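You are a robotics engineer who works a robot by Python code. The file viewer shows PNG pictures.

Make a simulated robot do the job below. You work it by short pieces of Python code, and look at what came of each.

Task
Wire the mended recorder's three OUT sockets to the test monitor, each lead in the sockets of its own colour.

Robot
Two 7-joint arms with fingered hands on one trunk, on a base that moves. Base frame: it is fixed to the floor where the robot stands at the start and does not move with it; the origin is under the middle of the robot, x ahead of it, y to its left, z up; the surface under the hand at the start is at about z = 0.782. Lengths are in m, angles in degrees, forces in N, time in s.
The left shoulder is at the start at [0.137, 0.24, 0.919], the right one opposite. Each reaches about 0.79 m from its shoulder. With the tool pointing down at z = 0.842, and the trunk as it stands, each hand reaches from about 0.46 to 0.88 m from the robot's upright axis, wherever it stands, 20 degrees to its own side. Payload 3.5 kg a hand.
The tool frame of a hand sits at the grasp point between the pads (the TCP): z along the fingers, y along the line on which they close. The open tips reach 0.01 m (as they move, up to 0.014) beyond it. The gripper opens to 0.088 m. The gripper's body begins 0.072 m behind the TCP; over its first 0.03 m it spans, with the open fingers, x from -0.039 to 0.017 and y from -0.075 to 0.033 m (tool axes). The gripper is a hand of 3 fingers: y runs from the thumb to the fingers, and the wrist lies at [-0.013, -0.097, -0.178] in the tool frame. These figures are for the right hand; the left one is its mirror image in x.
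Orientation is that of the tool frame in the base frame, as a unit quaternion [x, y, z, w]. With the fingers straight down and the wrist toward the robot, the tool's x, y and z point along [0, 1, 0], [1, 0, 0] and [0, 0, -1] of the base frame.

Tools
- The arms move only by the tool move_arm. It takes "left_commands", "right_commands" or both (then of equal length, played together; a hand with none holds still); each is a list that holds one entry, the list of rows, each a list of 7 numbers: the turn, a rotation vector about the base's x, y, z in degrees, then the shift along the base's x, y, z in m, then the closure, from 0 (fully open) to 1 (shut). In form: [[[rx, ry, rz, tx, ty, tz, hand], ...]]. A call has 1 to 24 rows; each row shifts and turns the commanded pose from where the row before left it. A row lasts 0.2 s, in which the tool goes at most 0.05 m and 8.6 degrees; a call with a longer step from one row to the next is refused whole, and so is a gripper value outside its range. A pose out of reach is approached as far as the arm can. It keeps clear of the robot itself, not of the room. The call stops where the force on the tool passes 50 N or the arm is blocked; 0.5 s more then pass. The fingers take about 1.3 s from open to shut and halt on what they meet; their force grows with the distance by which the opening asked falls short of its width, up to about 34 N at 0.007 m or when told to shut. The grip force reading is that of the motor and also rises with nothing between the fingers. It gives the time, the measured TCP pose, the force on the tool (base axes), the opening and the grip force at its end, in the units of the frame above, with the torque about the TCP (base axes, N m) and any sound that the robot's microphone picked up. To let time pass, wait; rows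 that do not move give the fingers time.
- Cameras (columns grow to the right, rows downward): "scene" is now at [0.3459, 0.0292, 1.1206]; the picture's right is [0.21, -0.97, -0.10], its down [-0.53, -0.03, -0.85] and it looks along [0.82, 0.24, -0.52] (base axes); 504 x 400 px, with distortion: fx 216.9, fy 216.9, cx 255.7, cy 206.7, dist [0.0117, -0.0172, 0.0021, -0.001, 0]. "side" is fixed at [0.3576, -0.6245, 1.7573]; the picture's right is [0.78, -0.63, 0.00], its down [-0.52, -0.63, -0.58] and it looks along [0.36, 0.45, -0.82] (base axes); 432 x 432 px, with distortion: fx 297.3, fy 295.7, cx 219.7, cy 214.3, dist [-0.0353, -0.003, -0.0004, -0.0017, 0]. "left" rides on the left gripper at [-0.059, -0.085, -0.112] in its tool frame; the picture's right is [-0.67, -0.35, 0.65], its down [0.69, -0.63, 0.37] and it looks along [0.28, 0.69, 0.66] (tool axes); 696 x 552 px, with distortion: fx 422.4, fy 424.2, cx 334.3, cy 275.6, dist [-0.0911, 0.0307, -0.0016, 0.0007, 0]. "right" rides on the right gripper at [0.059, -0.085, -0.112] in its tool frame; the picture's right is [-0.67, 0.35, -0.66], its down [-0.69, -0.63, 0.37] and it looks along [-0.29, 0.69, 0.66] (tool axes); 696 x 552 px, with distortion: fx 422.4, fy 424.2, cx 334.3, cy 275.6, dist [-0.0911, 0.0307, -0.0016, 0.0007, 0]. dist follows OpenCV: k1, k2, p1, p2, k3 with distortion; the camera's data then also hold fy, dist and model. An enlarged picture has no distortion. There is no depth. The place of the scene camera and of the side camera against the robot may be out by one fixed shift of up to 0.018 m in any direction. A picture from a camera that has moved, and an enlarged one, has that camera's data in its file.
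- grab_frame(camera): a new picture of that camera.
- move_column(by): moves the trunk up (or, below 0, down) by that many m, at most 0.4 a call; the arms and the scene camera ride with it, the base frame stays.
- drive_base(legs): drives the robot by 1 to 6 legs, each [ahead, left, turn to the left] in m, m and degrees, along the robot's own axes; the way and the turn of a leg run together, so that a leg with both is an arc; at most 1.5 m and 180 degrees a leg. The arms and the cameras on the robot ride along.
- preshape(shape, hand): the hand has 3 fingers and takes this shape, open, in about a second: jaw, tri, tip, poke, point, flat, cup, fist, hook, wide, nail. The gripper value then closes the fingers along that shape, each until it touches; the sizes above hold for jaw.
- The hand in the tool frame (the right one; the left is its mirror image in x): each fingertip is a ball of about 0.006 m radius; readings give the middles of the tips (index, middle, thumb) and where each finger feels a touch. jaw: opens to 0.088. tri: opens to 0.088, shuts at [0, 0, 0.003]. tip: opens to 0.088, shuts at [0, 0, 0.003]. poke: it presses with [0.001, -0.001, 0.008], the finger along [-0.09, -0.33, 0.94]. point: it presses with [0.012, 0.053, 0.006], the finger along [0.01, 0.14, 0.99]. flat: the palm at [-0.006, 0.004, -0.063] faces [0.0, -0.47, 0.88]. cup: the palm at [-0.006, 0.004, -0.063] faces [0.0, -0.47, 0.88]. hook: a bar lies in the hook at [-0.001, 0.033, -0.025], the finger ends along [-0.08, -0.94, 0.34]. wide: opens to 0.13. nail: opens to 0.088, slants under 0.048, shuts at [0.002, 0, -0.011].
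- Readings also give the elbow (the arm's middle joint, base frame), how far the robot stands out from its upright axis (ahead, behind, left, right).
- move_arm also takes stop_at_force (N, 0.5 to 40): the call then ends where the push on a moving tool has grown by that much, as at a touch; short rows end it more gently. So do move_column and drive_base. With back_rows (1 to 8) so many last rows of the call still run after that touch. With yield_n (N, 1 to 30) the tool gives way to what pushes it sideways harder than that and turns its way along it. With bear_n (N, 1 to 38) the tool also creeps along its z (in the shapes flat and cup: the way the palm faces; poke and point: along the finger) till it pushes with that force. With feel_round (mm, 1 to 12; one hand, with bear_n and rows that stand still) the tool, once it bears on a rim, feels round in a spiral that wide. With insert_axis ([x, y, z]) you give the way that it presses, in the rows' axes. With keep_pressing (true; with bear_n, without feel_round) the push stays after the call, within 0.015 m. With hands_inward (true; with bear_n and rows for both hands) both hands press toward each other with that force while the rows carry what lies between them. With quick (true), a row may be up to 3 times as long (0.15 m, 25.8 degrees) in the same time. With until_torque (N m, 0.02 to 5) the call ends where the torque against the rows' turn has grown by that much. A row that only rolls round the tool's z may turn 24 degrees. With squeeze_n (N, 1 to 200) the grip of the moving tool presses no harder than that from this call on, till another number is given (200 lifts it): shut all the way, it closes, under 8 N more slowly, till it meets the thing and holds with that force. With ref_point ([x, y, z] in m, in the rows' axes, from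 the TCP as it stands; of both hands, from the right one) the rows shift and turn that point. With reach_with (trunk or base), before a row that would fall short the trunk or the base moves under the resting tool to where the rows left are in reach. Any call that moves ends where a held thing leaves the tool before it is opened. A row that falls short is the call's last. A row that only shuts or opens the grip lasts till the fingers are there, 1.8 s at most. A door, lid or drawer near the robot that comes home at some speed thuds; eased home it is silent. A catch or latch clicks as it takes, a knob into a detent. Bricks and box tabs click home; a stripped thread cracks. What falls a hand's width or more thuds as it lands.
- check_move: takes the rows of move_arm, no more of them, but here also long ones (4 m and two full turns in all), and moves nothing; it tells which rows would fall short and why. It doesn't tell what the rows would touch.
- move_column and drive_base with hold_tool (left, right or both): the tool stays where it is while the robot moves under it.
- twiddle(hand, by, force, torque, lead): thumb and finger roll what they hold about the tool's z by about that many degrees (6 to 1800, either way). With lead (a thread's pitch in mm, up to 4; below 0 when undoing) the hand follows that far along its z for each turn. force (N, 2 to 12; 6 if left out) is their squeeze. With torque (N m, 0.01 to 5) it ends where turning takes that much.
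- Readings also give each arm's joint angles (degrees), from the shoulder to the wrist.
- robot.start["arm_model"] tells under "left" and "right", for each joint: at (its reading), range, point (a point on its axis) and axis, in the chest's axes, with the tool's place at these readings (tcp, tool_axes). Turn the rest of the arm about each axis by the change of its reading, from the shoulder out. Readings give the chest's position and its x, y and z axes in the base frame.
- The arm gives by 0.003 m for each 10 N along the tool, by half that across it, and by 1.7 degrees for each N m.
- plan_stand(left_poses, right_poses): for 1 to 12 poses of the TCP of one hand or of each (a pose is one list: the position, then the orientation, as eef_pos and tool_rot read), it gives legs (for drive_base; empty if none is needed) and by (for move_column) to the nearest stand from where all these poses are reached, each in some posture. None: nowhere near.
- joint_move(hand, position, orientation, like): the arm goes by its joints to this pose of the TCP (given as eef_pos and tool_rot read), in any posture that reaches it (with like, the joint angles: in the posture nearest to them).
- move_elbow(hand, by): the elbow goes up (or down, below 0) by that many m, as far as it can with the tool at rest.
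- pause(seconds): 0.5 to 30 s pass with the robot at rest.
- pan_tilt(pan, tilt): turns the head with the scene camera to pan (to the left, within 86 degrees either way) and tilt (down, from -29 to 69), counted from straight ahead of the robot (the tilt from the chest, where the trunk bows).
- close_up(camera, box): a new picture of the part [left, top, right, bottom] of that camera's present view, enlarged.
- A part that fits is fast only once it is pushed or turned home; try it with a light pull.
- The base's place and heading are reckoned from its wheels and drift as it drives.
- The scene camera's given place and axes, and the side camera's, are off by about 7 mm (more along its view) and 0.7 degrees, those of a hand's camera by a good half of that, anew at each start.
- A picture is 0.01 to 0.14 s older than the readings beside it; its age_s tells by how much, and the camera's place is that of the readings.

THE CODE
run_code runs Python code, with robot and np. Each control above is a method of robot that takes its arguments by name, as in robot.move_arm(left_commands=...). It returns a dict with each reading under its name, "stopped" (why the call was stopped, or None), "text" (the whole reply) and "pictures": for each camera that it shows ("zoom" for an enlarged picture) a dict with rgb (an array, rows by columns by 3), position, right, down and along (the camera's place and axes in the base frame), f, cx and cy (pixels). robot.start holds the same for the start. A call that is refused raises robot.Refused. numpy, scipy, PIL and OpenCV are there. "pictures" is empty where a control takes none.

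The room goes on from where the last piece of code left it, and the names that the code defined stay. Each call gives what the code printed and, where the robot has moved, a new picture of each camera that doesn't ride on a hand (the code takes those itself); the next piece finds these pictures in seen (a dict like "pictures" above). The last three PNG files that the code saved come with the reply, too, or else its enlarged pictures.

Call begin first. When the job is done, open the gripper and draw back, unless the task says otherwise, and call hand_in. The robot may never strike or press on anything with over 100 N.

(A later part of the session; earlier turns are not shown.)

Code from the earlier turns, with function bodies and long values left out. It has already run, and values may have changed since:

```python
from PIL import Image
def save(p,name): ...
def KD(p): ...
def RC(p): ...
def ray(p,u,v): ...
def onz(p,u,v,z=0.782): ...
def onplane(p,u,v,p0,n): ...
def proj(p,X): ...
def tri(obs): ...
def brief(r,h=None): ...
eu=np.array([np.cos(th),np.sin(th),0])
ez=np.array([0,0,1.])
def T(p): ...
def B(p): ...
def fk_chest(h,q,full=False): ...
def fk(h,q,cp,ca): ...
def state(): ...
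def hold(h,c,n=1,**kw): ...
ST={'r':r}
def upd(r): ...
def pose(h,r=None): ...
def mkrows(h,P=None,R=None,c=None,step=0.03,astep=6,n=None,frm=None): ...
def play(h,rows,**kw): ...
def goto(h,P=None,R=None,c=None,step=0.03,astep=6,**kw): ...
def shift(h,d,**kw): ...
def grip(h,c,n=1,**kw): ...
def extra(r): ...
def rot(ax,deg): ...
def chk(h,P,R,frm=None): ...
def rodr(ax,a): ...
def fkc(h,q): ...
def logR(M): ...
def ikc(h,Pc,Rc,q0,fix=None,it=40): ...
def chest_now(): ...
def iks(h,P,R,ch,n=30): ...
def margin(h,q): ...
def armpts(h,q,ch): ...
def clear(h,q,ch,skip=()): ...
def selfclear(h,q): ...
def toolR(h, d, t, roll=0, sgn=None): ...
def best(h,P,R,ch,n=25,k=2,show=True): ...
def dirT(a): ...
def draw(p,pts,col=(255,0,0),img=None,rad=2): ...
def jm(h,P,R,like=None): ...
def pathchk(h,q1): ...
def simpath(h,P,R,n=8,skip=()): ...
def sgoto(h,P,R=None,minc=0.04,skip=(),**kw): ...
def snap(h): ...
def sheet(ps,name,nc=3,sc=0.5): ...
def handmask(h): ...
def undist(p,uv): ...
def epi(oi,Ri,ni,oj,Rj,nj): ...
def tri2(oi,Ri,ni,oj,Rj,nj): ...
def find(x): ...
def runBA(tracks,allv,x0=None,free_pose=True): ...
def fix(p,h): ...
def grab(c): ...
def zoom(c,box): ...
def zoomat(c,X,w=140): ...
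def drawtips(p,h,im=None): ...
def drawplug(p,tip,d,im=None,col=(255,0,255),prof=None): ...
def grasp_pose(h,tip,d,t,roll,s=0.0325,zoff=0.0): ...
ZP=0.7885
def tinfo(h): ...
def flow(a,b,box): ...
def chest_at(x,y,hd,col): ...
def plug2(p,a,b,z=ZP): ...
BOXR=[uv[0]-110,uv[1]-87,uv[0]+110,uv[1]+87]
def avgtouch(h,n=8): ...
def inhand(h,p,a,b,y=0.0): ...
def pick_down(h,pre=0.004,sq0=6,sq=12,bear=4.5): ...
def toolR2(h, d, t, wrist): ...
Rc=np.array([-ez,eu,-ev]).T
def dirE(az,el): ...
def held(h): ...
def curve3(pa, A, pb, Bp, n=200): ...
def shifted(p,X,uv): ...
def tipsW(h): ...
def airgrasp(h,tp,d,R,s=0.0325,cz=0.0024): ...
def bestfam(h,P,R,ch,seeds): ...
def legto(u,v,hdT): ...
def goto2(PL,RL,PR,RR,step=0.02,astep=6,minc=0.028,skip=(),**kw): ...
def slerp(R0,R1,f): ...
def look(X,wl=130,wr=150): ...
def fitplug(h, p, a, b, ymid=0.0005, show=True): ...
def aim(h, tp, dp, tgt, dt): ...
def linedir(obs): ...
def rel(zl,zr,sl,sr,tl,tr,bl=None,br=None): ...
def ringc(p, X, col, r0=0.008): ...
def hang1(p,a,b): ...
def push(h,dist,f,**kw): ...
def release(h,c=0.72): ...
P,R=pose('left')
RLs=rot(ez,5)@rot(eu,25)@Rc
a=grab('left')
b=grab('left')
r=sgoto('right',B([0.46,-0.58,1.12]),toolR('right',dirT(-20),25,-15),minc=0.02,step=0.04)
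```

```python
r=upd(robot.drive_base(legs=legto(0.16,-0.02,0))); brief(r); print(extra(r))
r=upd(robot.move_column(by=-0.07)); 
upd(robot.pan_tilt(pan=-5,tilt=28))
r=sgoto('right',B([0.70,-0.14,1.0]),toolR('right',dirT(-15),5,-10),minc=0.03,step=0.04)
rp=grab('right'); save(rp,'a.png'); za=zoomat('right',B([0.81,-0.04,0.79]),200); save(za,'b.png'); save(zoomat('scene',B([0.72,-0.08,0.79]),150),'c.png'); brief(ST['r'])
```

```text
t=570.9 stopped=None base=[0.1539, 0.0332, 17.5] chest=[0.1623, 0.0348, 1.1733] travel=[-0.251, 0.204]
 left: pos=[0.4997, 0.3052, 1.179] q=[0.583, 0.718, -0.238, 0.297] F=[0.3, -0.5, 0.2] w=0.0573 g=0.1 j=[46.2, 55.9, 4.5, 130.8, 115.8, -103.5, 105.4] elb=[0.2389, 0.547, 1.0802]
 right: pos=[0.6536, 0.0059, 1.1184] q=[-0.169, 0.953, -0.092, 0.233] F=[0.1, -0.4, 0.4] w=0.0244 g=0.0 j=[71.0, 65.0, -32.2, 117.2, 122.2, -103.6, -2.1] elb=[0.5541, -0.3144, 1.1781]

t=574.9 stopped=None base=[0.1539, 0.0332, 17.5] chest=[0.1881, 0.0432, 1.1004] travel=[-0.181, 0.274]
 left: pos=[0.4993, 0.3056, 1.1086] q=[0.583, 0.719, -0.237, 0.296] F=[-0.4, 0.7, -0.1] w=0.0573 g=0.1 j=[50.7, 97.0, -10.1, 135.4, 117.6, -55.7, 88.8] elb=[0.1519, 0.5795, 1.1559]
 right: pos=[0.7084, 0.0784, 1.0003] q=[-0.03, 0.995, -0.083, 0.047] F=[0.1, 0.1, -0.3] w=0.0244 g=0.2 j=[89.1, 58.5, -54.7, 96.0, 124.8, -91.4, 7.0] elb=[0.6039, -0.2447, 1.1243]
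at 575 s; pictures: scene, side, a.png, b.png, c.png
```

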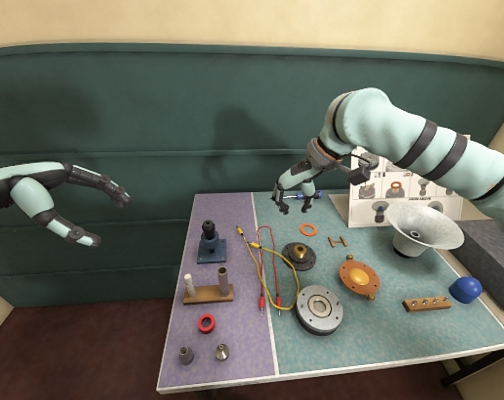

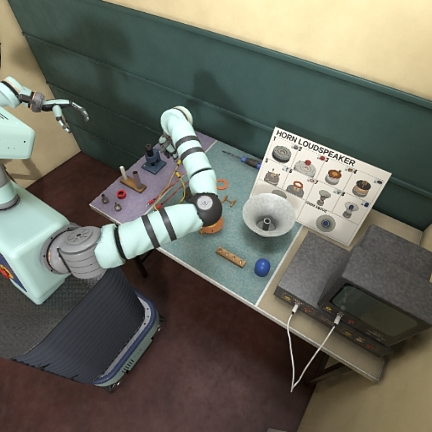

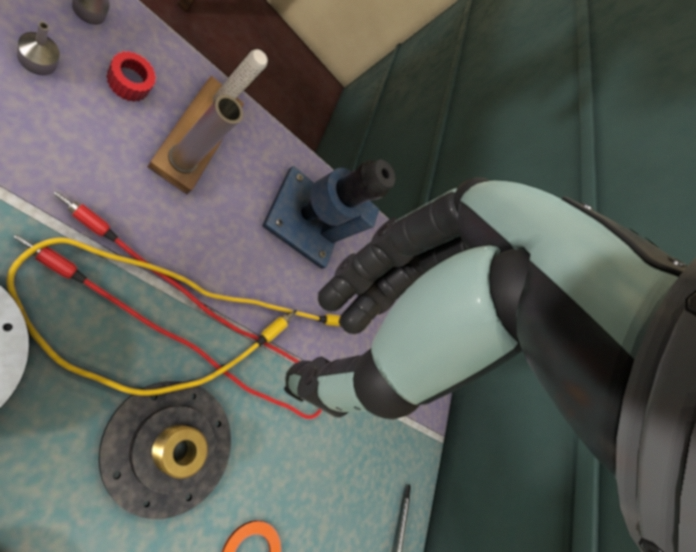

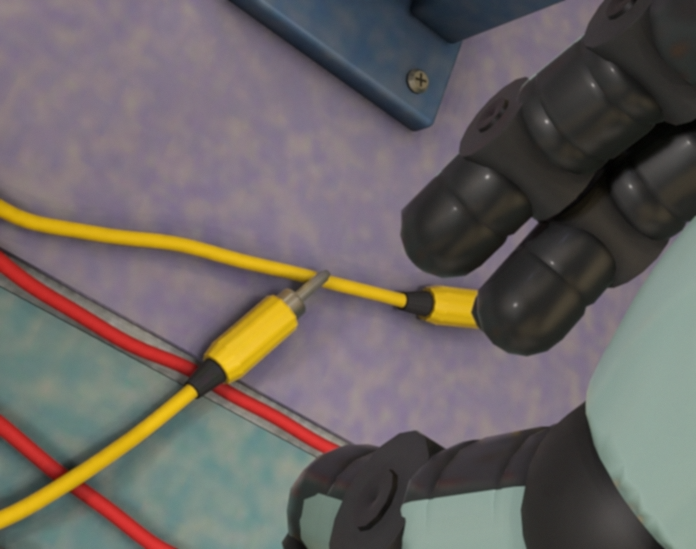

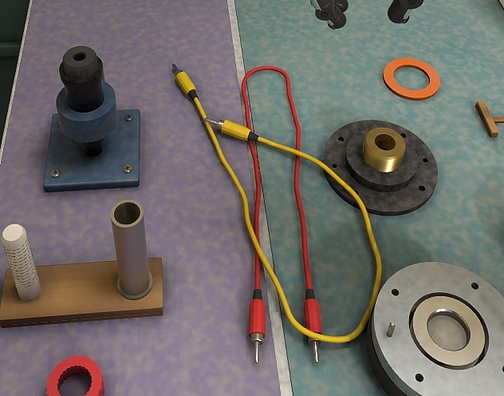

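```python
en=onz(za,405,301,ZP); print(T(en), T(onz(rp,376,175,0.91)), T(onz(rp,324,265,0.795)))
dY=dirT(22); tipY=en+dY*0.0525
Rn=toolR('right',dY,3,0)
r=sgoto('right',tipY-dY*0.033+[0,0,0.075],Rn,minc=0.012,step=0.03); brief(ST['r'],'right')
grip('right',0.72,n=2)
za=zoomat('right',tipY-dY*0.03+[0,0,0.02],260); Image.fromarray(drawtips(za,'right')).save('a.png')
```

```text
[ 0.8313 -0.0374  0.7885] [0.7598 0.0393 0.91  ] [0.8118 0.014  0.795 ]
NOT MOVED None right hand would fall short: row 9, 10, 11, 12 (row 9: the arm is stretched; short by 0.005 m and 1.0 degrees; the last pose is in reach with the trunk moved by -0.15 m; with reach_with the robot looks for a place from which the rows are in reach)
t=574.9 stopped=None base=[0.1539, 0.0332, 17.5] chest=[0.1881, 0.0432, 1.1004] travel=[-0.181, 0.274]
 right: pos=[0.7084, 0.0784, 1.0003] q=[-0.03, 0.995, -0.083, 0.047] F=[0.1, 0.1, -0.3] w=0.0244 g=0.2 j=[89.1, 58.5, -54.7, 96.0, 124.8, -91.4, 7.0] elb=[0.6039, -0.2447, 1.1243]
at 575 s; pictures: scene, side, a.png
```

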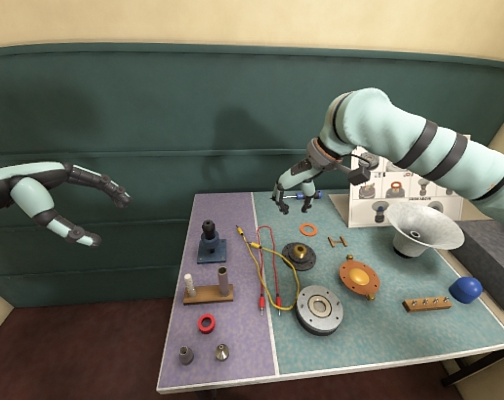

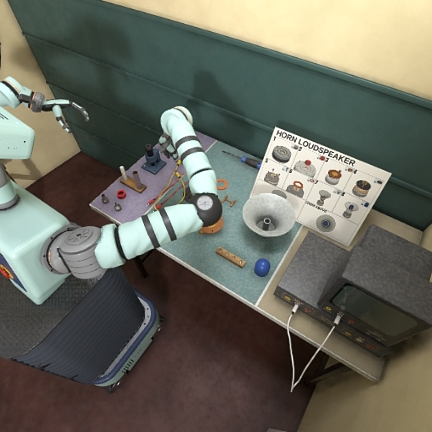

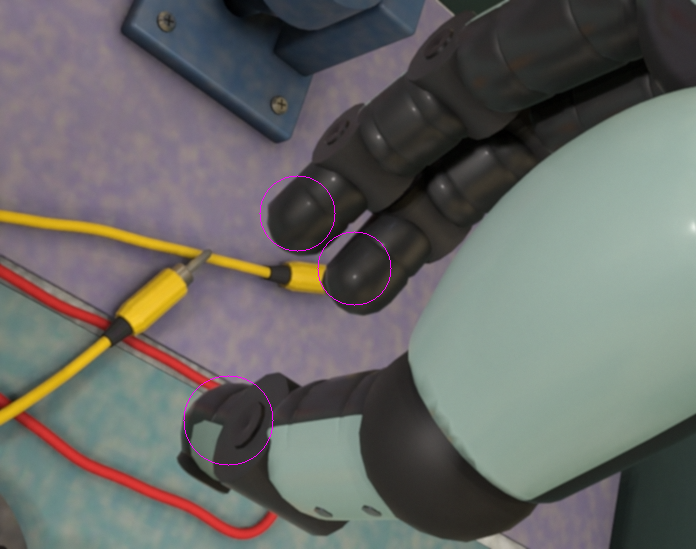

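```python
r=upd(robot.drive_base(legs=[[0.03,0.0,0],[0,0,10]])); print(extra(r))
r=upd(robot.move_column(by=-0.085,hold_tool='right')); brief(r); print(extra(r))
print(simpath('right',tipY-dY*0.033+[0,0,0.003],Rn,skip=('table',)))
r=sgoto('right',tipY-dY*0.033+[0,0,0.15],Rn,minc=0.012,step=0.03)
if r: r=sgoto('right',tipY-dY*0.033+[0,0,0.07],Rn,minc=0.008,step=0.02); brief(ST['r'],'right')
za=zoomat('right',tipY-dY*0.03+[0,0,0.02],260); Image.fromarray(drawtips(za,'right')).save('a.png')
```

```text
t=579.4 stopped=None base=[0.1863, 0.0448, 27.7] chest=[0.2492, 0.0771, 1.0058] travel=[-0.095, 0.36]
 left: pos=[0.4751, 0.3697, 1.0247] q=[0.517, 0.767, -0.21, 0.317] F=[-0.1, -0.4, -0.1] w=0.0573 g=0.1 j=[64.5, 125.3, -20.5, 141.2, 138.3, -32.9, 66.5] elb=[0.0566, 0.5349, 1.157]
 right: pos=[0.7208, 0.1831, 1.001] q=[-0.116, 0.989, -0.078, 0.055] F=[0.2, 0.5, 0.7] w=0.0244 g=0.1 j=[107.9, 65.0, -52.3, 98.5, 138.7, -102.5, 17.6] elb=[0.7033, -0.147, 1.0796]

((np.float64(0.008), 'press', 13), 28, array([  86.,   41.,  -45.,   58.,  134., -102.,  -42.]))
t=582.3 stopped=None base=[0.1864, 0.0448, 27.7] chest=[0.248, 0.0776, 1.0047] travel=[-0.095, 0.36]
 right: pos=[0.8187, 0.2331, 0.8594] q=[-0.34, 0.94, 0.009, 0.025] F=[-0.2, -0.6, 0.0] w=0.0244 g=0.1 j=[92.2, 44.2, -44.7, 59.9, 139.7, -108.2, -33.8] elb=[0.7097, -0.0667, 0.977]
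at 582 s; pictures: scene, side, a.png
```

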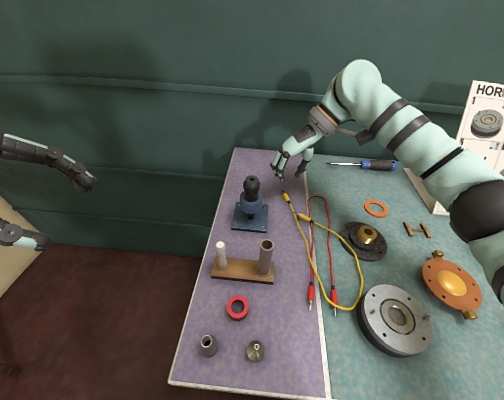

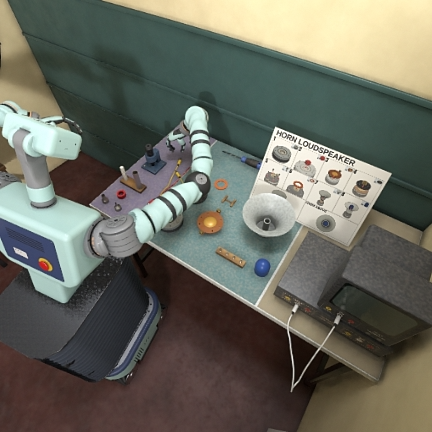

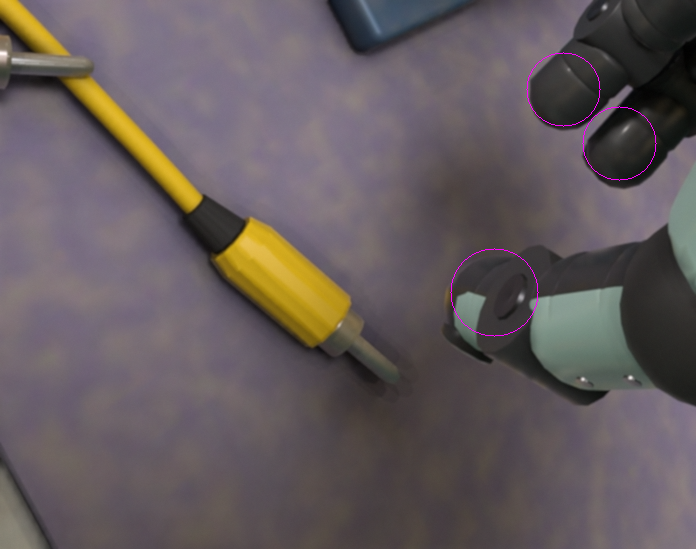

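```python
tipY,dY=plug2(za,(398,379),(193,205))
Rn=toolR('right',dY,2,0)
Pg=tipY-dY*0.032-Rn@np.array([0,0,0.003])
r=sgoto('right',Pg+[0,0,0.02],Rn,minc=0.004,skip=('table',),step=0.015); brief(ST['r'],'right')
za=zoomat('right',Pg+[0,0,0.008],240); Image.fromarray(drawtips(za,'right',drawplug(za,tipY,dY))).save('a.png')
save(zoomat('scene',Pg+[0,0,0.03],100),'b.png')
```

```text
plug [ 0.8782 -0.0193  0.7885] len 0.053 dir 22.7
t=583.5 stopped=None base=[0.1864, 0.0448, 27.7] chest=[0.2478, 0.0776, 1.0047] travel=[-0.095, 0.36]
 right: pos=[0.8157, 0.2275, 0.8101] q=[-0.345, 0.938, 0.004, 0.016] F=[0.3, -0.1, -0.6] w=0.0244 g=0.0 j=[87.2, 42.9, -44.5, 60.3, 136.3, -105.6, -37.5] elb=[0.7067, -0.0678, 0.9489]
at 584 s; pictures: scene, side, a.png, b.png
```

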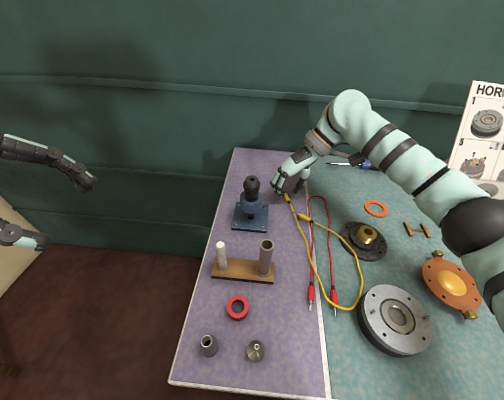

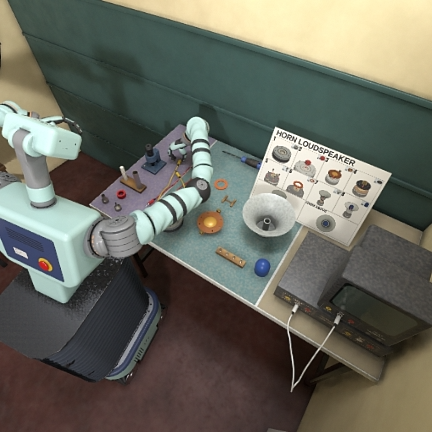

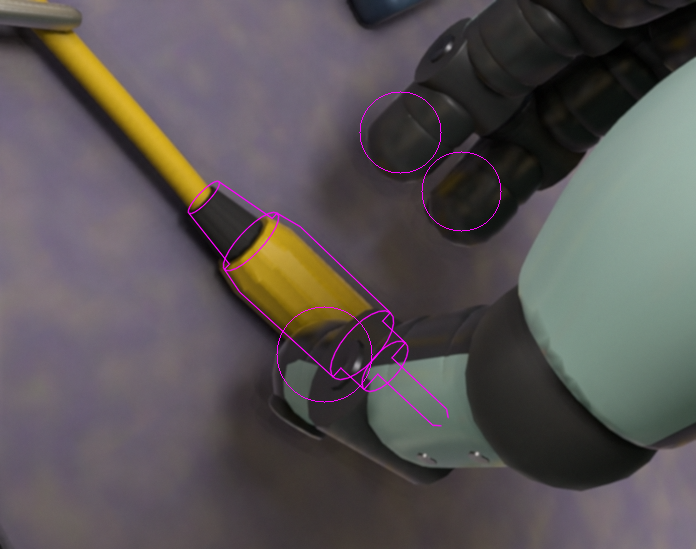

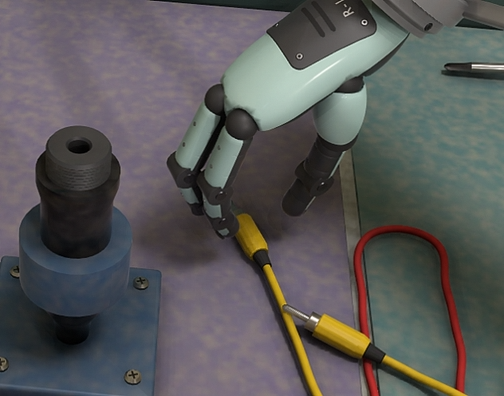

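```python
grip('right',0.78,n=2)
pick_down('right',pre=0.008,sq0=5,sq=7,bear=4.5)
za=zoom('right',BOXR); avgtouch('right',8); zb=zoom('right',BOXR); print(flow(za,zb,(140,100,340,300))); save(zb,'a.png')
```

```text
STOPPED stopped in row 10 (right hand): the force on the tool changed by as much as was asked; the commanded pose now lies on the row's line, as far along as the tool got
  z 0.7935
  w 0.0214 g 0.1 tips [[0.0053, 0.0149, 0.0038], [-0.0093, 0.0157, 0.0026], [-0.0007, -0.0175, 0.0021]] touch [[0.0082, 0.0158, 0.0099], None, None] F [-0.09, -0.2, 3.09] | right joints allow a turn about the tool's z of: [160.0, -30.0]
  w 0.0033 g 4.9 tips [[0.0049, 0.0098, 0.0039], [-0.0088, 0.0086, 0.0039], [-0.0002, -0.0103, 0.0022]] touch [[0.0066, 0.0089, 0.0065], [-0.0093, 0.0053, 0.0043], [-0.0003, -0.0048, 0.0025]] F [-1.53, 2.19, 5.48] | right joints allow a turn about the tool's z of: [160.0, -30.0]
  w 0.0034 g 5.3 tips [[0.0053, 0.0088, 0.0045], [-0.0089, 0.009, 0.0027], [-0.0002, -0.0103, 0.0022]] touch [[0.0064, 0.0057, 0.0041], [-0.0093, 0.0055, 0.0038], [0.0001, -0.0059, 0.0026]] F [-0.2, 0.1, 0.0] | right joints allow a turn about the tool's z of: [160.0, -30.0]
  touch [[0.0048, 0.0055, 0.0041], [-0.0089, 0.0046, 0.003], [-0.0004, -0.0061, 0.003]] tips [[0.0053, 0.0088, 0.0045], [-0.0102, 0.0084, 0.0034], [-0.0003, -0.0103, 0.0025]] F [-0.09 -0.15 -0.15] g 7.0
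((0.17580935361340266, 3.528487806852297), 0.8810932750701904)
at 596 s; pictures: scene, side, a.png
```

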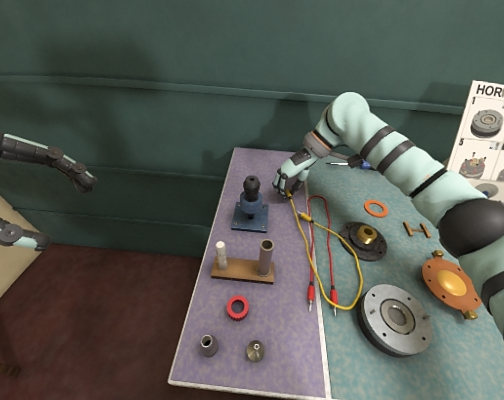

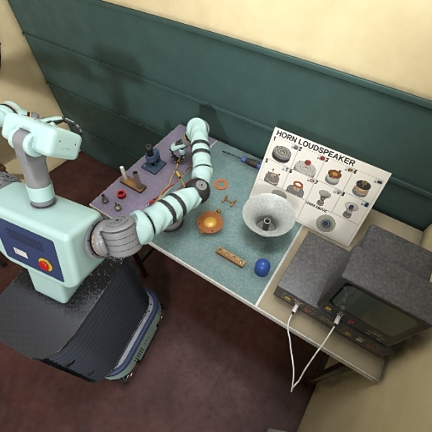

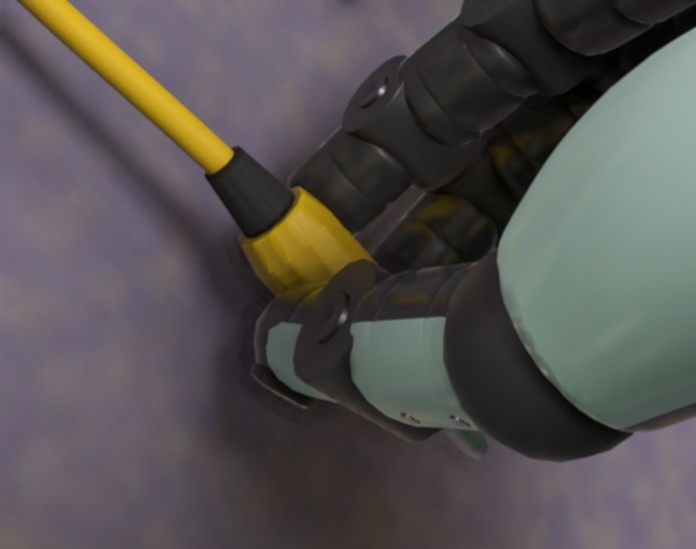

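```python
for P,(az,el) in [((0.84,-0.045,0.89),(18,12)),((0.82,-0.07,0.98),(10,30))]:
    r=sgoto('right',B(P),toolR('right',dirE(az,el),2,0),minc=0.004,skip=('table',),step=0.012,astep=4); tinfo('right')
    if r is None or not held('right'): break
a=zoomat('scene',B([0.72,-0.08,0.86]),200)
if held('right'):
    r=upd(robot.move_column(by=0.09,hold_tool='right')); print(extra(r))
    r=sgoto('right',B([0.81,-0.09,1.06]),toolR('right',dirE(5,42),2,0),minc=0.01,step=0.012,astep=4); tinfo('right')
zs=zoomat('scene',B([0.72,-0.08,0.88]),200); sheet([a,zs],'a.png',2,1); lp=grab('left'); save(lp,'b.png'); rp=grab('right'); save(rp,'c.png'); brief(ST['r'])
```

```text
w 0.0032 g 6.7 tips [[0.0053, 0.0099, 0.0043], [-0.0094, 0.0091, 0.0039], [-0.0001, -0.0097, 0.0034]] touch [[0.0049, 0.0063, 0.0042], [-0.0091, 0.0048, 0.0038], [0.0, -0.0066, 0.0032]] F [0.1, -0.5, 0.2] | right joints allow a turn about the tool's z of: [150.0, -60.0]
  w 0.0034 g 7.2 tips [[0.0043, 0.0089, 0.0043], [-0.0094, 0.0091, 0.0039], [-0.0001, -0.0097, 0.0034]] touch [[0.0055, 0.0059, 0.0039], [-0.0089, 0.0056, 0.004], [-0.0006, -0.0065, 0.0023]] F [0.2, 0.2, -0.4] | right joints allow a turn about the tool's z of: [120.0, -220.0]

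goto err right 0.0059 0.4
right joints allow a turn about the tool's z of: [180.0, -220.0]
  w 0.0031 g 7.0 tips [[0.0043, 0.0089, 0.0043], [-0.0094, 0.0091, 0.0039], [-0.0001, -0.0097, 0.0034]] touch [[0.0047, 0.0063, 0.0039], [-0.0097, 0.005, 0.0036], [-0.002, -0.0057, 0.0029]] F [-1.2, 0.1, 0.2] | right joints allow a turn about the tool's z of: [180.0, -220.0]
t=604.8 stopped=None base=[0.1864, 0.0448, 27.7] chest=[0.212, 0.0571, 1.107] travel=[-0.187, 0.268]
 left: pos=[0.4759, 0.3698, 1.1127] q=[0.516, 0.767, -0.211, 0.317] F=[-0.3, 0.3, 0.1] w=0.0573 g=0.2 j=[54.4, 98.9, -16.5, 135.3, 117.2, -52.2, 87.0] elb=[0.0786, 0.578, 1.1774]
 right: pos=[0.7986, 0.1622, 1.0659] q=[-0.184, 0.908, 0.073, 0.37] F=[-1.2, 0.1, 0.2] w=0.0031 g=7.0 j=[68.3, 63.7, -29.3, 106.1, 98.8, -73.0, -27.5] elb=[0.6546, -0.2221, 1.0776]
at 605 s; pictures: scene, side, a.png, b.png, c.png
```

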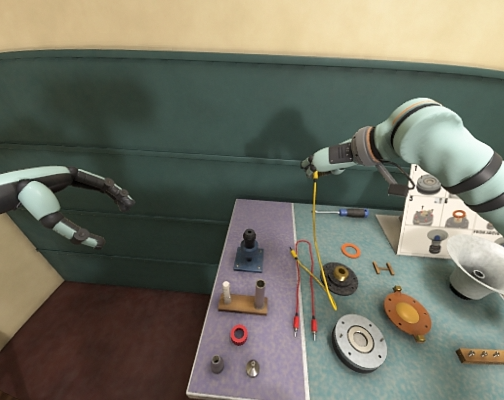

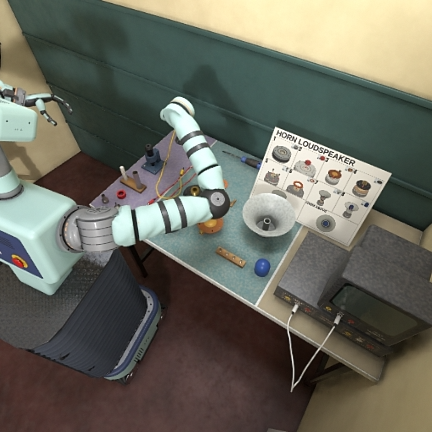

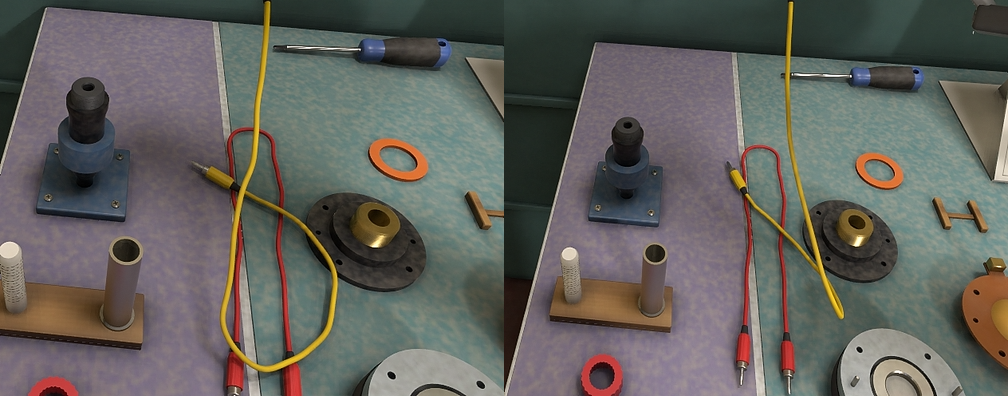

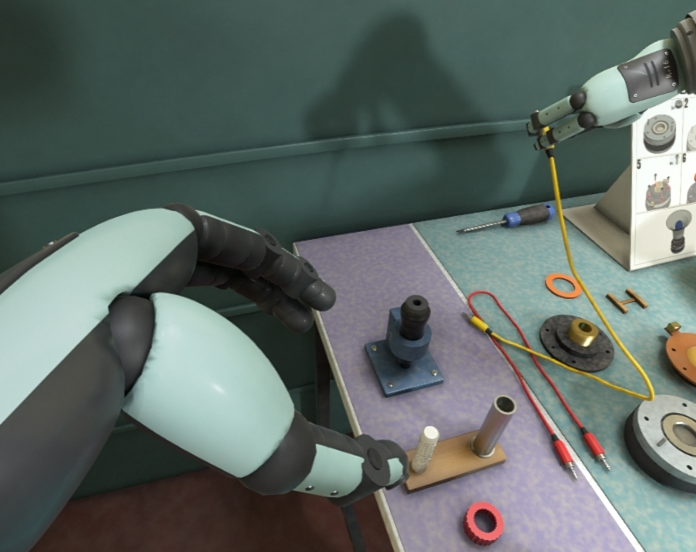

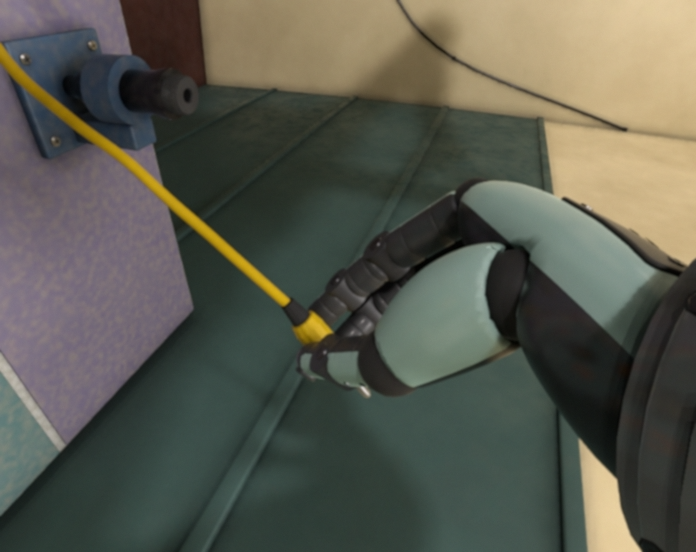

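```python
Xr=onz(lp,575,476,ZP); Xr2=onz(lp,609,469,ZP); Xy1=onz(lp,479,325,ZP)
zs2=shifted(zs,[Xr,Xr2,Xy1],[(237,385),(286,394),(234,180)])
curve3(lp,[(551,156),(562,225),(573,270),(592,301),(612,332),(632,360),(646,379),(653,397),(640,397),(590,376),(530,351)],zs2,[(287,3),(284,80),(289,170),(305,230),(325,285),(334,312),(338,318),(338,305),(322,278),(290,238),(244,196)])
```

```text
shift [ 1.1046 -8.162 ]
(551, 156) [([0.798, -0.09, 1.046], [287.0, 3.0], np.float64(-2.2))]
(562, 225) [([0.755, -0.092, 0.992], [284.0, 80.0], np.float64(0.0))]
(573, 270) [([0.724, -0.097, 0.956], [287.0, 133.0], np.float64(1.3))]
(592, 301) [([0.689, -0.097, 0.945], [290.0, 174.0], np.float64(1.2))]
(612, 332) [([0.66, -0.107, 0.926], [302.0, 219.0], np.float64(0.7)), ([0.638, -0.067, 0.962], [262.0, 212.0], np.float64(-0.6))]
(632, 360) [([0.633, -0.117, 0.911], [316.0, 260.0], np.float64(0.9)), ([0.629, -0.109, 0.917], [309.0, 261.0], np.float64(-0.7))]
(646, 379) [([0.616, -0.125, 0.9], [327.0, 290.0], np.float64(0.8)), ([0.617, -0.129, 0.895], [331.0, 293.0], np.float64(-0.3))]
(653, 397) [([0.604, -0.136, 0.879], [338.0, 317.0], np.float64(1.0))]
(640, 397) [([0.615, -0.143, 0.859], [338.0, 317.0], np.float64(0.2))]
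(590, 376) [([0.675, -0.152, 0.812], [323.0, 278.0], np.float64(0.5)), ([0.675, -0.153, 0.81], [323.0, 280.0], np.float64(-0.5))]
(530, 351) [([0.78, -0.17, 0.728], [306.0, 233.0], np.float64(0.7)), ([0.746, -0.124, 0.784], [280.0, 229.0], np.float64(-0.4))]
at 605 s; pictures: none, as the robot has not moved
```

```python
Rcap=toolR('left',dirE(20,35),0); Xc=B([0.64,-0.114,0.914])
Rm=slerp(pose('left')[1],Rcap,0.5)
r=sgoto('left',B([0.59,0.02,1.04]),Rm,minc=0.03,step=0.04,astep=8)
if r: r=sgoto('left',Xc-Rcap[:,2]*0.04,Rcap,minc=0.02,step=0.04,astep=8)
brief(ST['r']); tinfo('right')
lp2=grab('left'); Image.fromarray(drawtips(lp2,'left',draw(lp2,[Xc,B([0.604,-0.136,0.879]),B([0.689,-0.097,0.945])],rad=4))).save('a.png')
save(zoomat('scene',Xc,150),'b.png')
```

```text
t=608.6 stopped=None base=[0.1864, 0.0448, 27.7] chest=[0.2134, 0.0539, 1.106] travel=[-0.187, 0.268]
 left: pos=[0.6273, 0.0738, 0.947] q=[0.902, 0.312, 0.284, -0.094] F=[-0.7, -0.1, -0.4] w=0.0573 g=0.0 j=[100.7, 14.9, -75.1, 109.1, 66.1, -89.7, 56.5] elb=[0.4454, 0.3783, 1.1104]
 right: pos=[0.7999, 0.1604, 1.0614] q=[-0.185, 0.908, 0.072, 0.368] F=[1.7, -0.2, -0.4] w=0.0026 g=7.3 j=[68.7, 63.9, -29.3, 106.3, 98.9, -73.2, -27.1] elb=[0.6568, -0.2223, 1.0768]
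  w 0.0026 g 7.3 tips [[0.0043, 0.0089, 0.0043], [-0.0091, 0.0086, 0.0048], [-0.0001, -0.0097, 0.0034]] touch [[0.0057, 0.0058, 0.0039], [-0.0076, 0.0047, 0.0046], [-0.0001, -0.0056, 0.002]] F [1.7, -0.2, -0.4] | left joints allow a turn about the tool's z of: [100.0, -80.0]
at 609 s; pictures: scene, side, a.png, b.png
```

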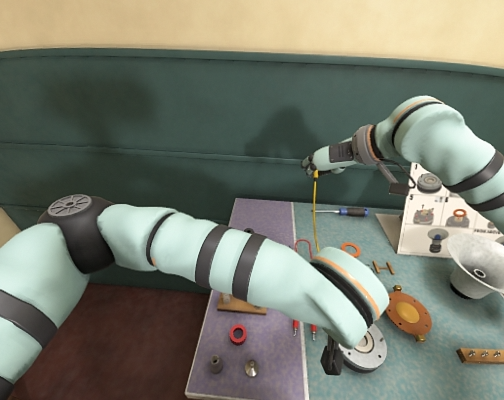

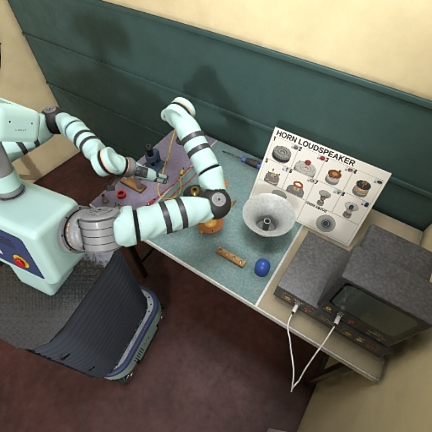

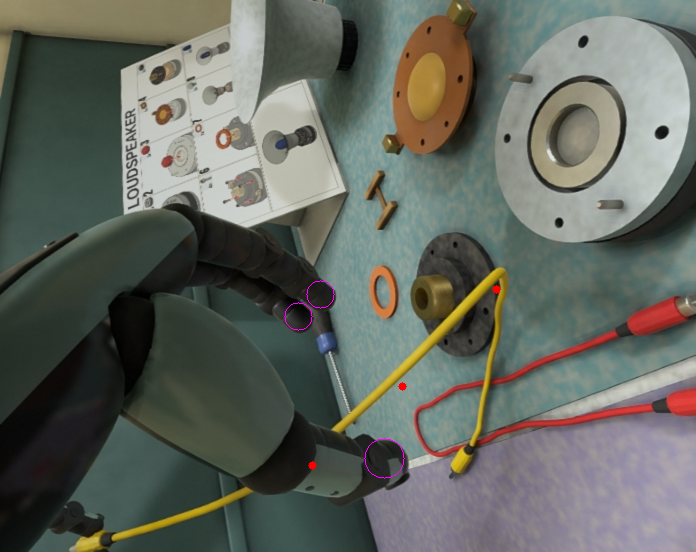

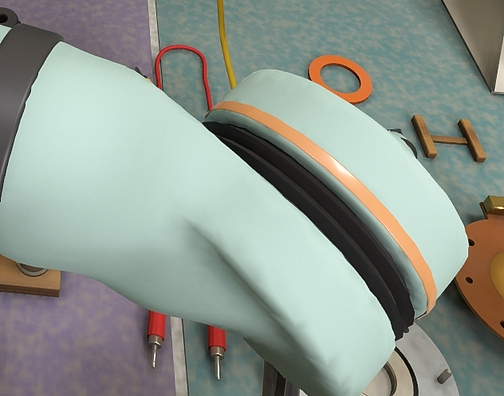

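```python
curve3(lp,[(592,301),(612,332),(632,360),(646,379),(653,397)],lp2,[(110,540),(180,516),(248,491),(335,430),(400,374),(460,313),(495,277),(502,272),(504,285),(492,360),(478,440)])
```

```text
(592, 301) [([0.695, -0.107, 0.936], [322.0, 439.0], np.float64(0.6))]
(612, 332) [([0.664, -0.116, 0.918], [370.0, 400.0], np.float64(0.6))]
(632, 360) [([0.636, -0.124, 0.904], [418.0, 356.0], np.float64(0.4))]
(646, 379) [([0.618, -0.132, 0.893], [455.0, 318.0], np.float64(0.1))]
(653, 397) [([0.606, -0.143, 0.873], [496.0, 276.0], np.float64(0.7))]
at 609 s; pictures: none, as the robot has not moved
```

```python
Xc=B([0.632,-0.126,0.902])
r=sgoto('left',Xc+Rcap[:,2]*0.024,Rcap,minc=0.008,step=0.02); a=grab('left')
if r: grip('left',1.0,n=1,squeeze_n=20); tinfo('left')
b=grab('left'); sheet([a,b],'a.png',2,0.9); tinfo('right'); save(zoomat('side',Xc,90),'b.png')
print(simpath('right',B([0.86,-0.09,0.93]),toolR('right',dirE(10,10),2,0)))
```

```text
w 0.0 g 19.7 tips [[-0.0054, 0.0016, 0.0035], [0.0089, 0.0005, 0.0017], [0.0011, -0.0048, 0.0016]] touch None F [-0.18, 0.0, -0.09] | left joints allow a turn about the tool's z of: [100.0, -80.0]
  w 0.0026 g 7.2 tips [[0.0043, 0.0089, 0.0043], [-0.0091, 0.0086, 0.0048], [-0.0001, -0.0097, 0.0034]] touch [[0.0061, 0.0055, 0.0037], [-0.008, 0.005, 0.0035], [-0.0002, -0.0063, 0.0028]] F [-0.11, -0.04, -0.18] | left joints allow a turn about the tool's z of: [100.0, -80.0]
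((np.float64(0.058), 'poster', 8), 39, array([ 77.,  45., -41.,  59., 125., -93., -43.]))
at 613 s; pictures: scene, side, a.png, b.png
```

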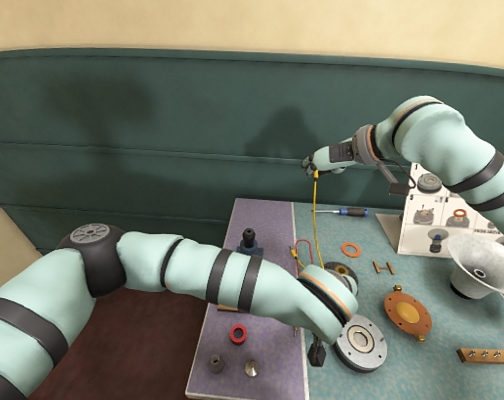

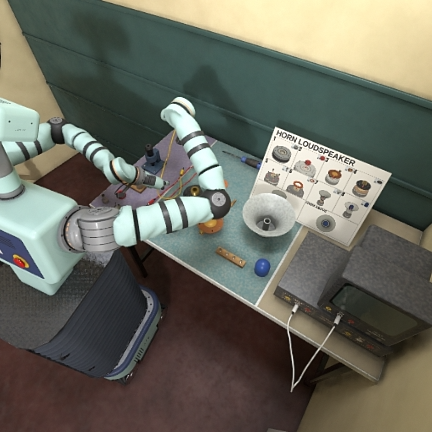

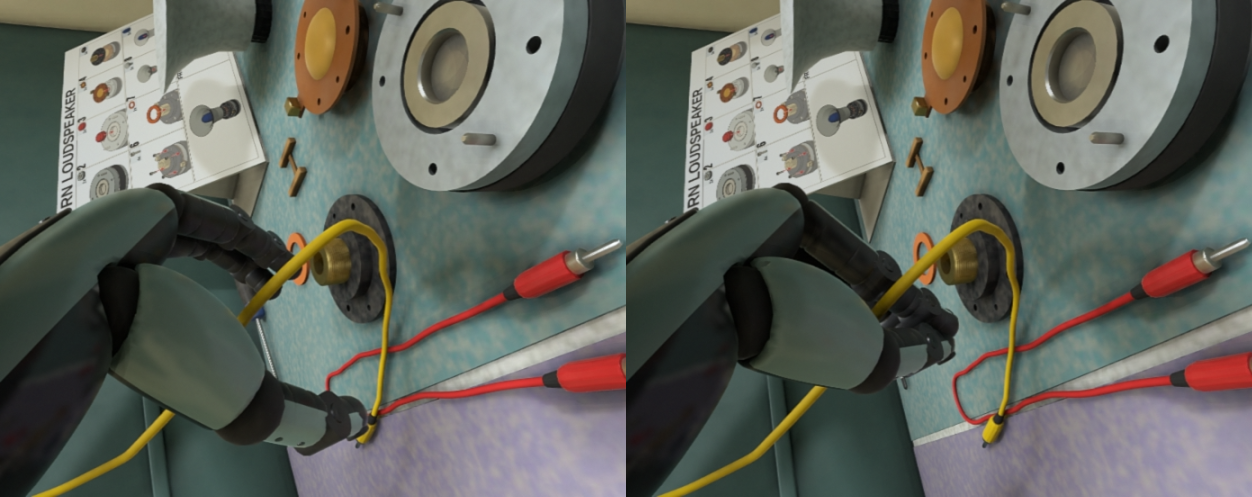

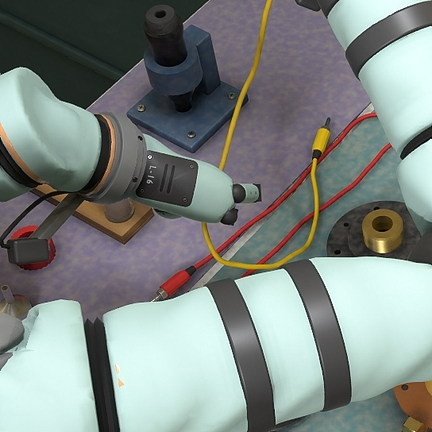

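```python
r=goto2(B([0.68,-0.10,0.92]),Rcap,B([0.83,-0.05,0.93]),toolR('right',dirE(15,20),2,0),minc=0.008,step=0.02); tinfo('right')
Pd=B([0.845,-0.025,0.815]); Rd=toolR('right',dirE(18,14),2,0)
if 'fall short' in chk('right',Pd-[0,0,0.02],Rd):
    r=upd(robot.move_column(by=-0.06,hold_tool='both')); print(extra(r))
r=sgoto('right',Pd,Rd,minc=0.003,skip=('table',),step=0.02); tinfo('right')
if r:
    r=shift('right',[0,0,-0.025],step=0.002,stop_at_force=2.0)
    grip('right',0.72,n=2,squeeze_n=200); shift('right',[0,0,0.07],step=0.015)
brief(ST['r']); save(grab('left'),'a.png'); save(grab('right'),'b.png')
```

```text
w 0.0031 g 7.1 tips [[0.0048, 0.01, 0.0042], [-0.0096, 0.0087, 0.0033], [0.0014, -0.01, 0.0022]] touch [[0.0049, 0.0064, 0.0045], [-0.0078, 0.0038, 0.0032], [-0.0004, -0.0062, 0.0022]] F [0.1, 0.7, 0.0] | left joints allow a turn about the tool's z of: [100.0, -90.0] | right joints allow a turn about the tool's z of: [90.0, -190.0]
goto err right 0.0051 0.3
right joints allow a turn about the tool's z of: [60.0, -30.0]
  w 0.0038 g 7.0 tips [[0.0048, 0.01, 0.0042], [-0.009, 0.0084, 0.0029], [0.0005, -0.0098, 0.0026]] touch [[0.0052, 0.0065, 0.0035], [-0.0092, 0.0045, 0.0039], [0.0004, -0.0064, 0.0029]] F [0.1, -0.3, -1.2] | right joints allow a turn about the tool's z of: [60.0, -30.0]
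STOPPED stopped in row 13 (right hand): the force on the tool changed by as much as was asked; the commanded pose now lies on the row's line, as far along as the tool got
t=623.9 stopped=None base=[0.1864, 0.0448, 27.7] chest=[0.2139, 0.0563, 1.1052] travel=[-0.185, 0.269]
 left: pos=[0.6771, 0.1144, 0.9199] q=[0.902, 0.312, 0.283, -0.097] F=[-0.9, -0.4, -0.5] w=0.0 g=20.5 j=[96.5, 18.2, -76.6, 100.9, 60.8, -77.6, 44.1] elb=[0.4347, 0.4007, 1.0924]
 right: pos=[0.8114, 0.235, 0.865] q=[-0.302, 0.943, 0.044, 0.133] F=[-0.2, -0.1, -0.7] w=0.0237 g=0.0 j=[71.6, 37.0, -39.9, 61.7, 116.2, -85.5, -51.8] elb=[0.6561, -0.0921, 1.0079]
at 624 s; pictures: scene, side, a.png, b.png
```

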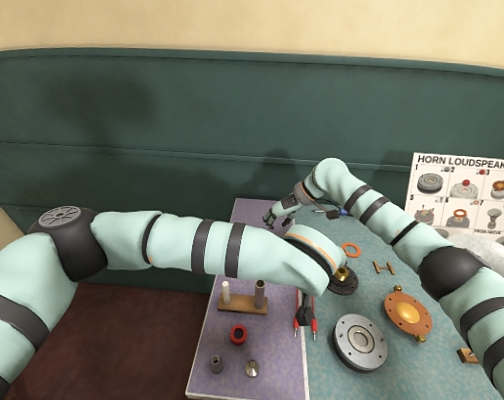

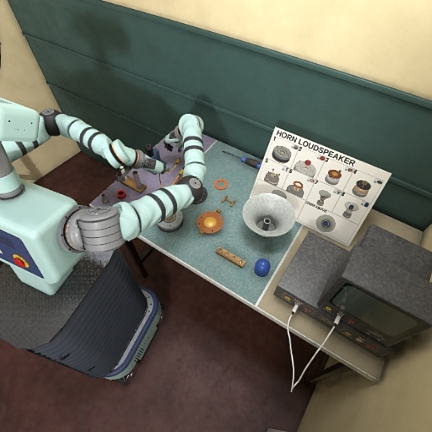

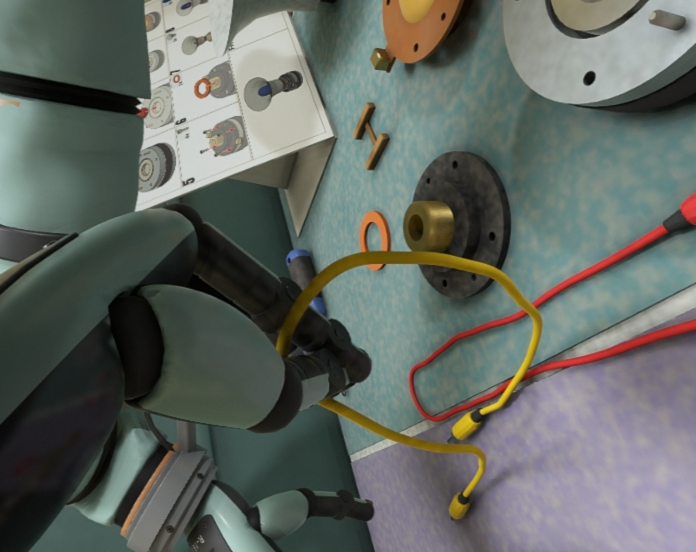

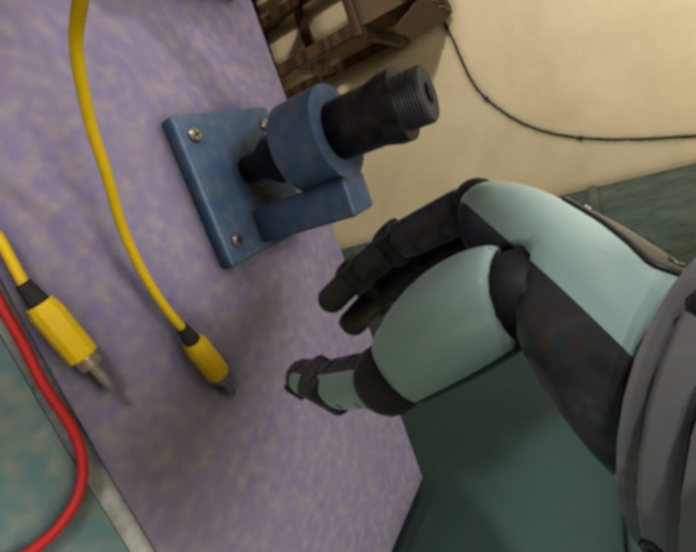

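```python
r=sgoto('right',B([0.80,-0.12,1.0]),toolR('right',dirE(5,20),2,0),minc=0.01,step=0.03)
r=sgoto('right',B([0.64,-0.32,1.12]),toolR('right',dirT(-10),25,-10),minc=0.03,step=0.04)
ims=[]
r=sgoto('left',B([0.76,-0.06,1.0]),toolR('left',dirE(40,10),0),minc=0.02,step=0.01,astep=4); ims.append(zoomat('side',B([0.78,-0.05,0.9]),110))
if r: r=sgoto('left',B([0.79,-0.05,1.10]),rot(ez,-25)@rot(eu,65)@Rc,minc=0.02,step=0.008,astep=4); ims.append(zoomat('side',B([0.78,-0.05,0.92]),110))
brief(ST['r']); sheet(ims,'a.png',2,1); save(grab('right'),'b.png')
```

```text
goto err right 0.0043 0.4
right joints allow a turn about the tool's z of: [40.0, -30.0]
t=634.3 stopped=None base=[0.1864, 0.0448, 27.7] chest=[0.2124, 0.0551, 1.1067] travel=[-0.185, 0.269]
 left: pos=[0.7666, 0.195, 1.1003] q=[0.732, 0.646, -0.161, 0.143] F=[-0.7, -0.8, 0.3] w=0.0 g=20.3 j=[106.5, 22.7, -53.9, 59.2, 111.3, -78.7, 54.7] elb=[0.431, 0.4044, 1.1614]
 right: pos=[0.7087, -0.1101, 1.1165] q=[-0.086, 0.969, -0.073, 0.219] F=[0.1, 0.2, -0.8] w=0.0237 g=0.0 j=[60.3, 132.8, -35.3, 119.7, 158.6, -68.2, -47.3] elb=[0.4341, -0.3692, 1.2755]
at 635 s; pictures: scene, side, a.png, b.png
```

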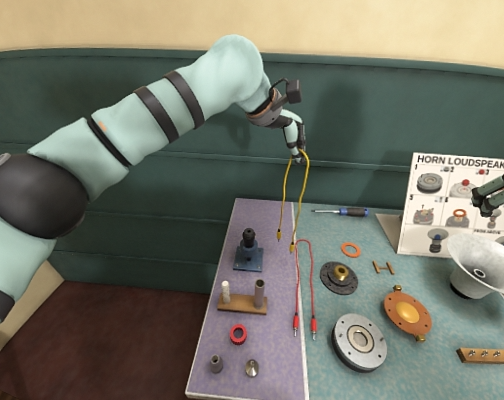

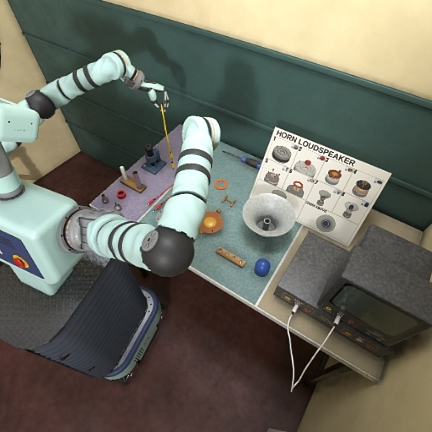

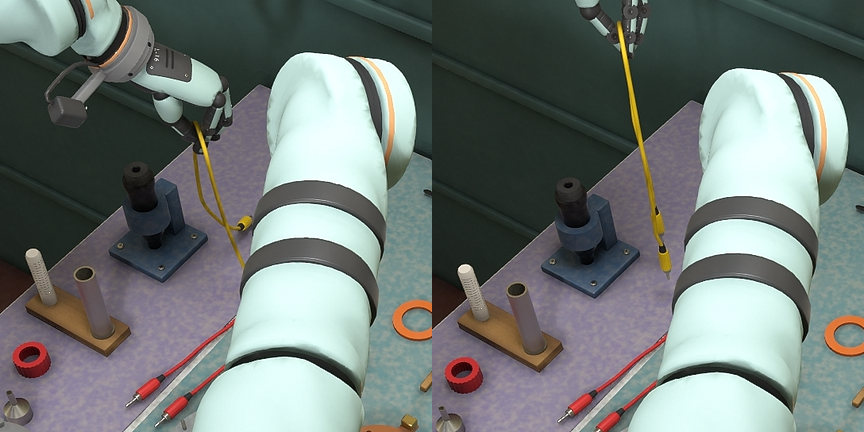

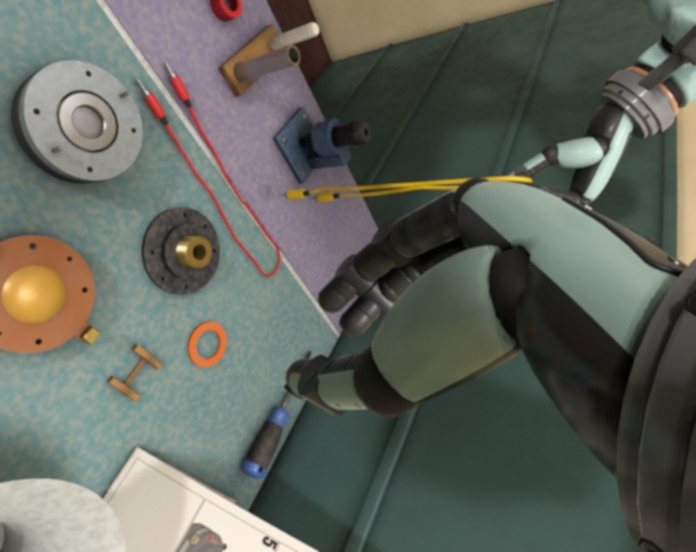

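```python
ps=[grab(c) for c in ['scene','side','left','right']]
sheet(ps,'all.png',2,1.0)
print(T(pose('left')[0]),T(pose('right')[0]))
```

```text
[ 0.7895 -0.0487  1.1003] [ 0.6411 -0.3215  1.1165]
at 636 s; pictures: all.png
```

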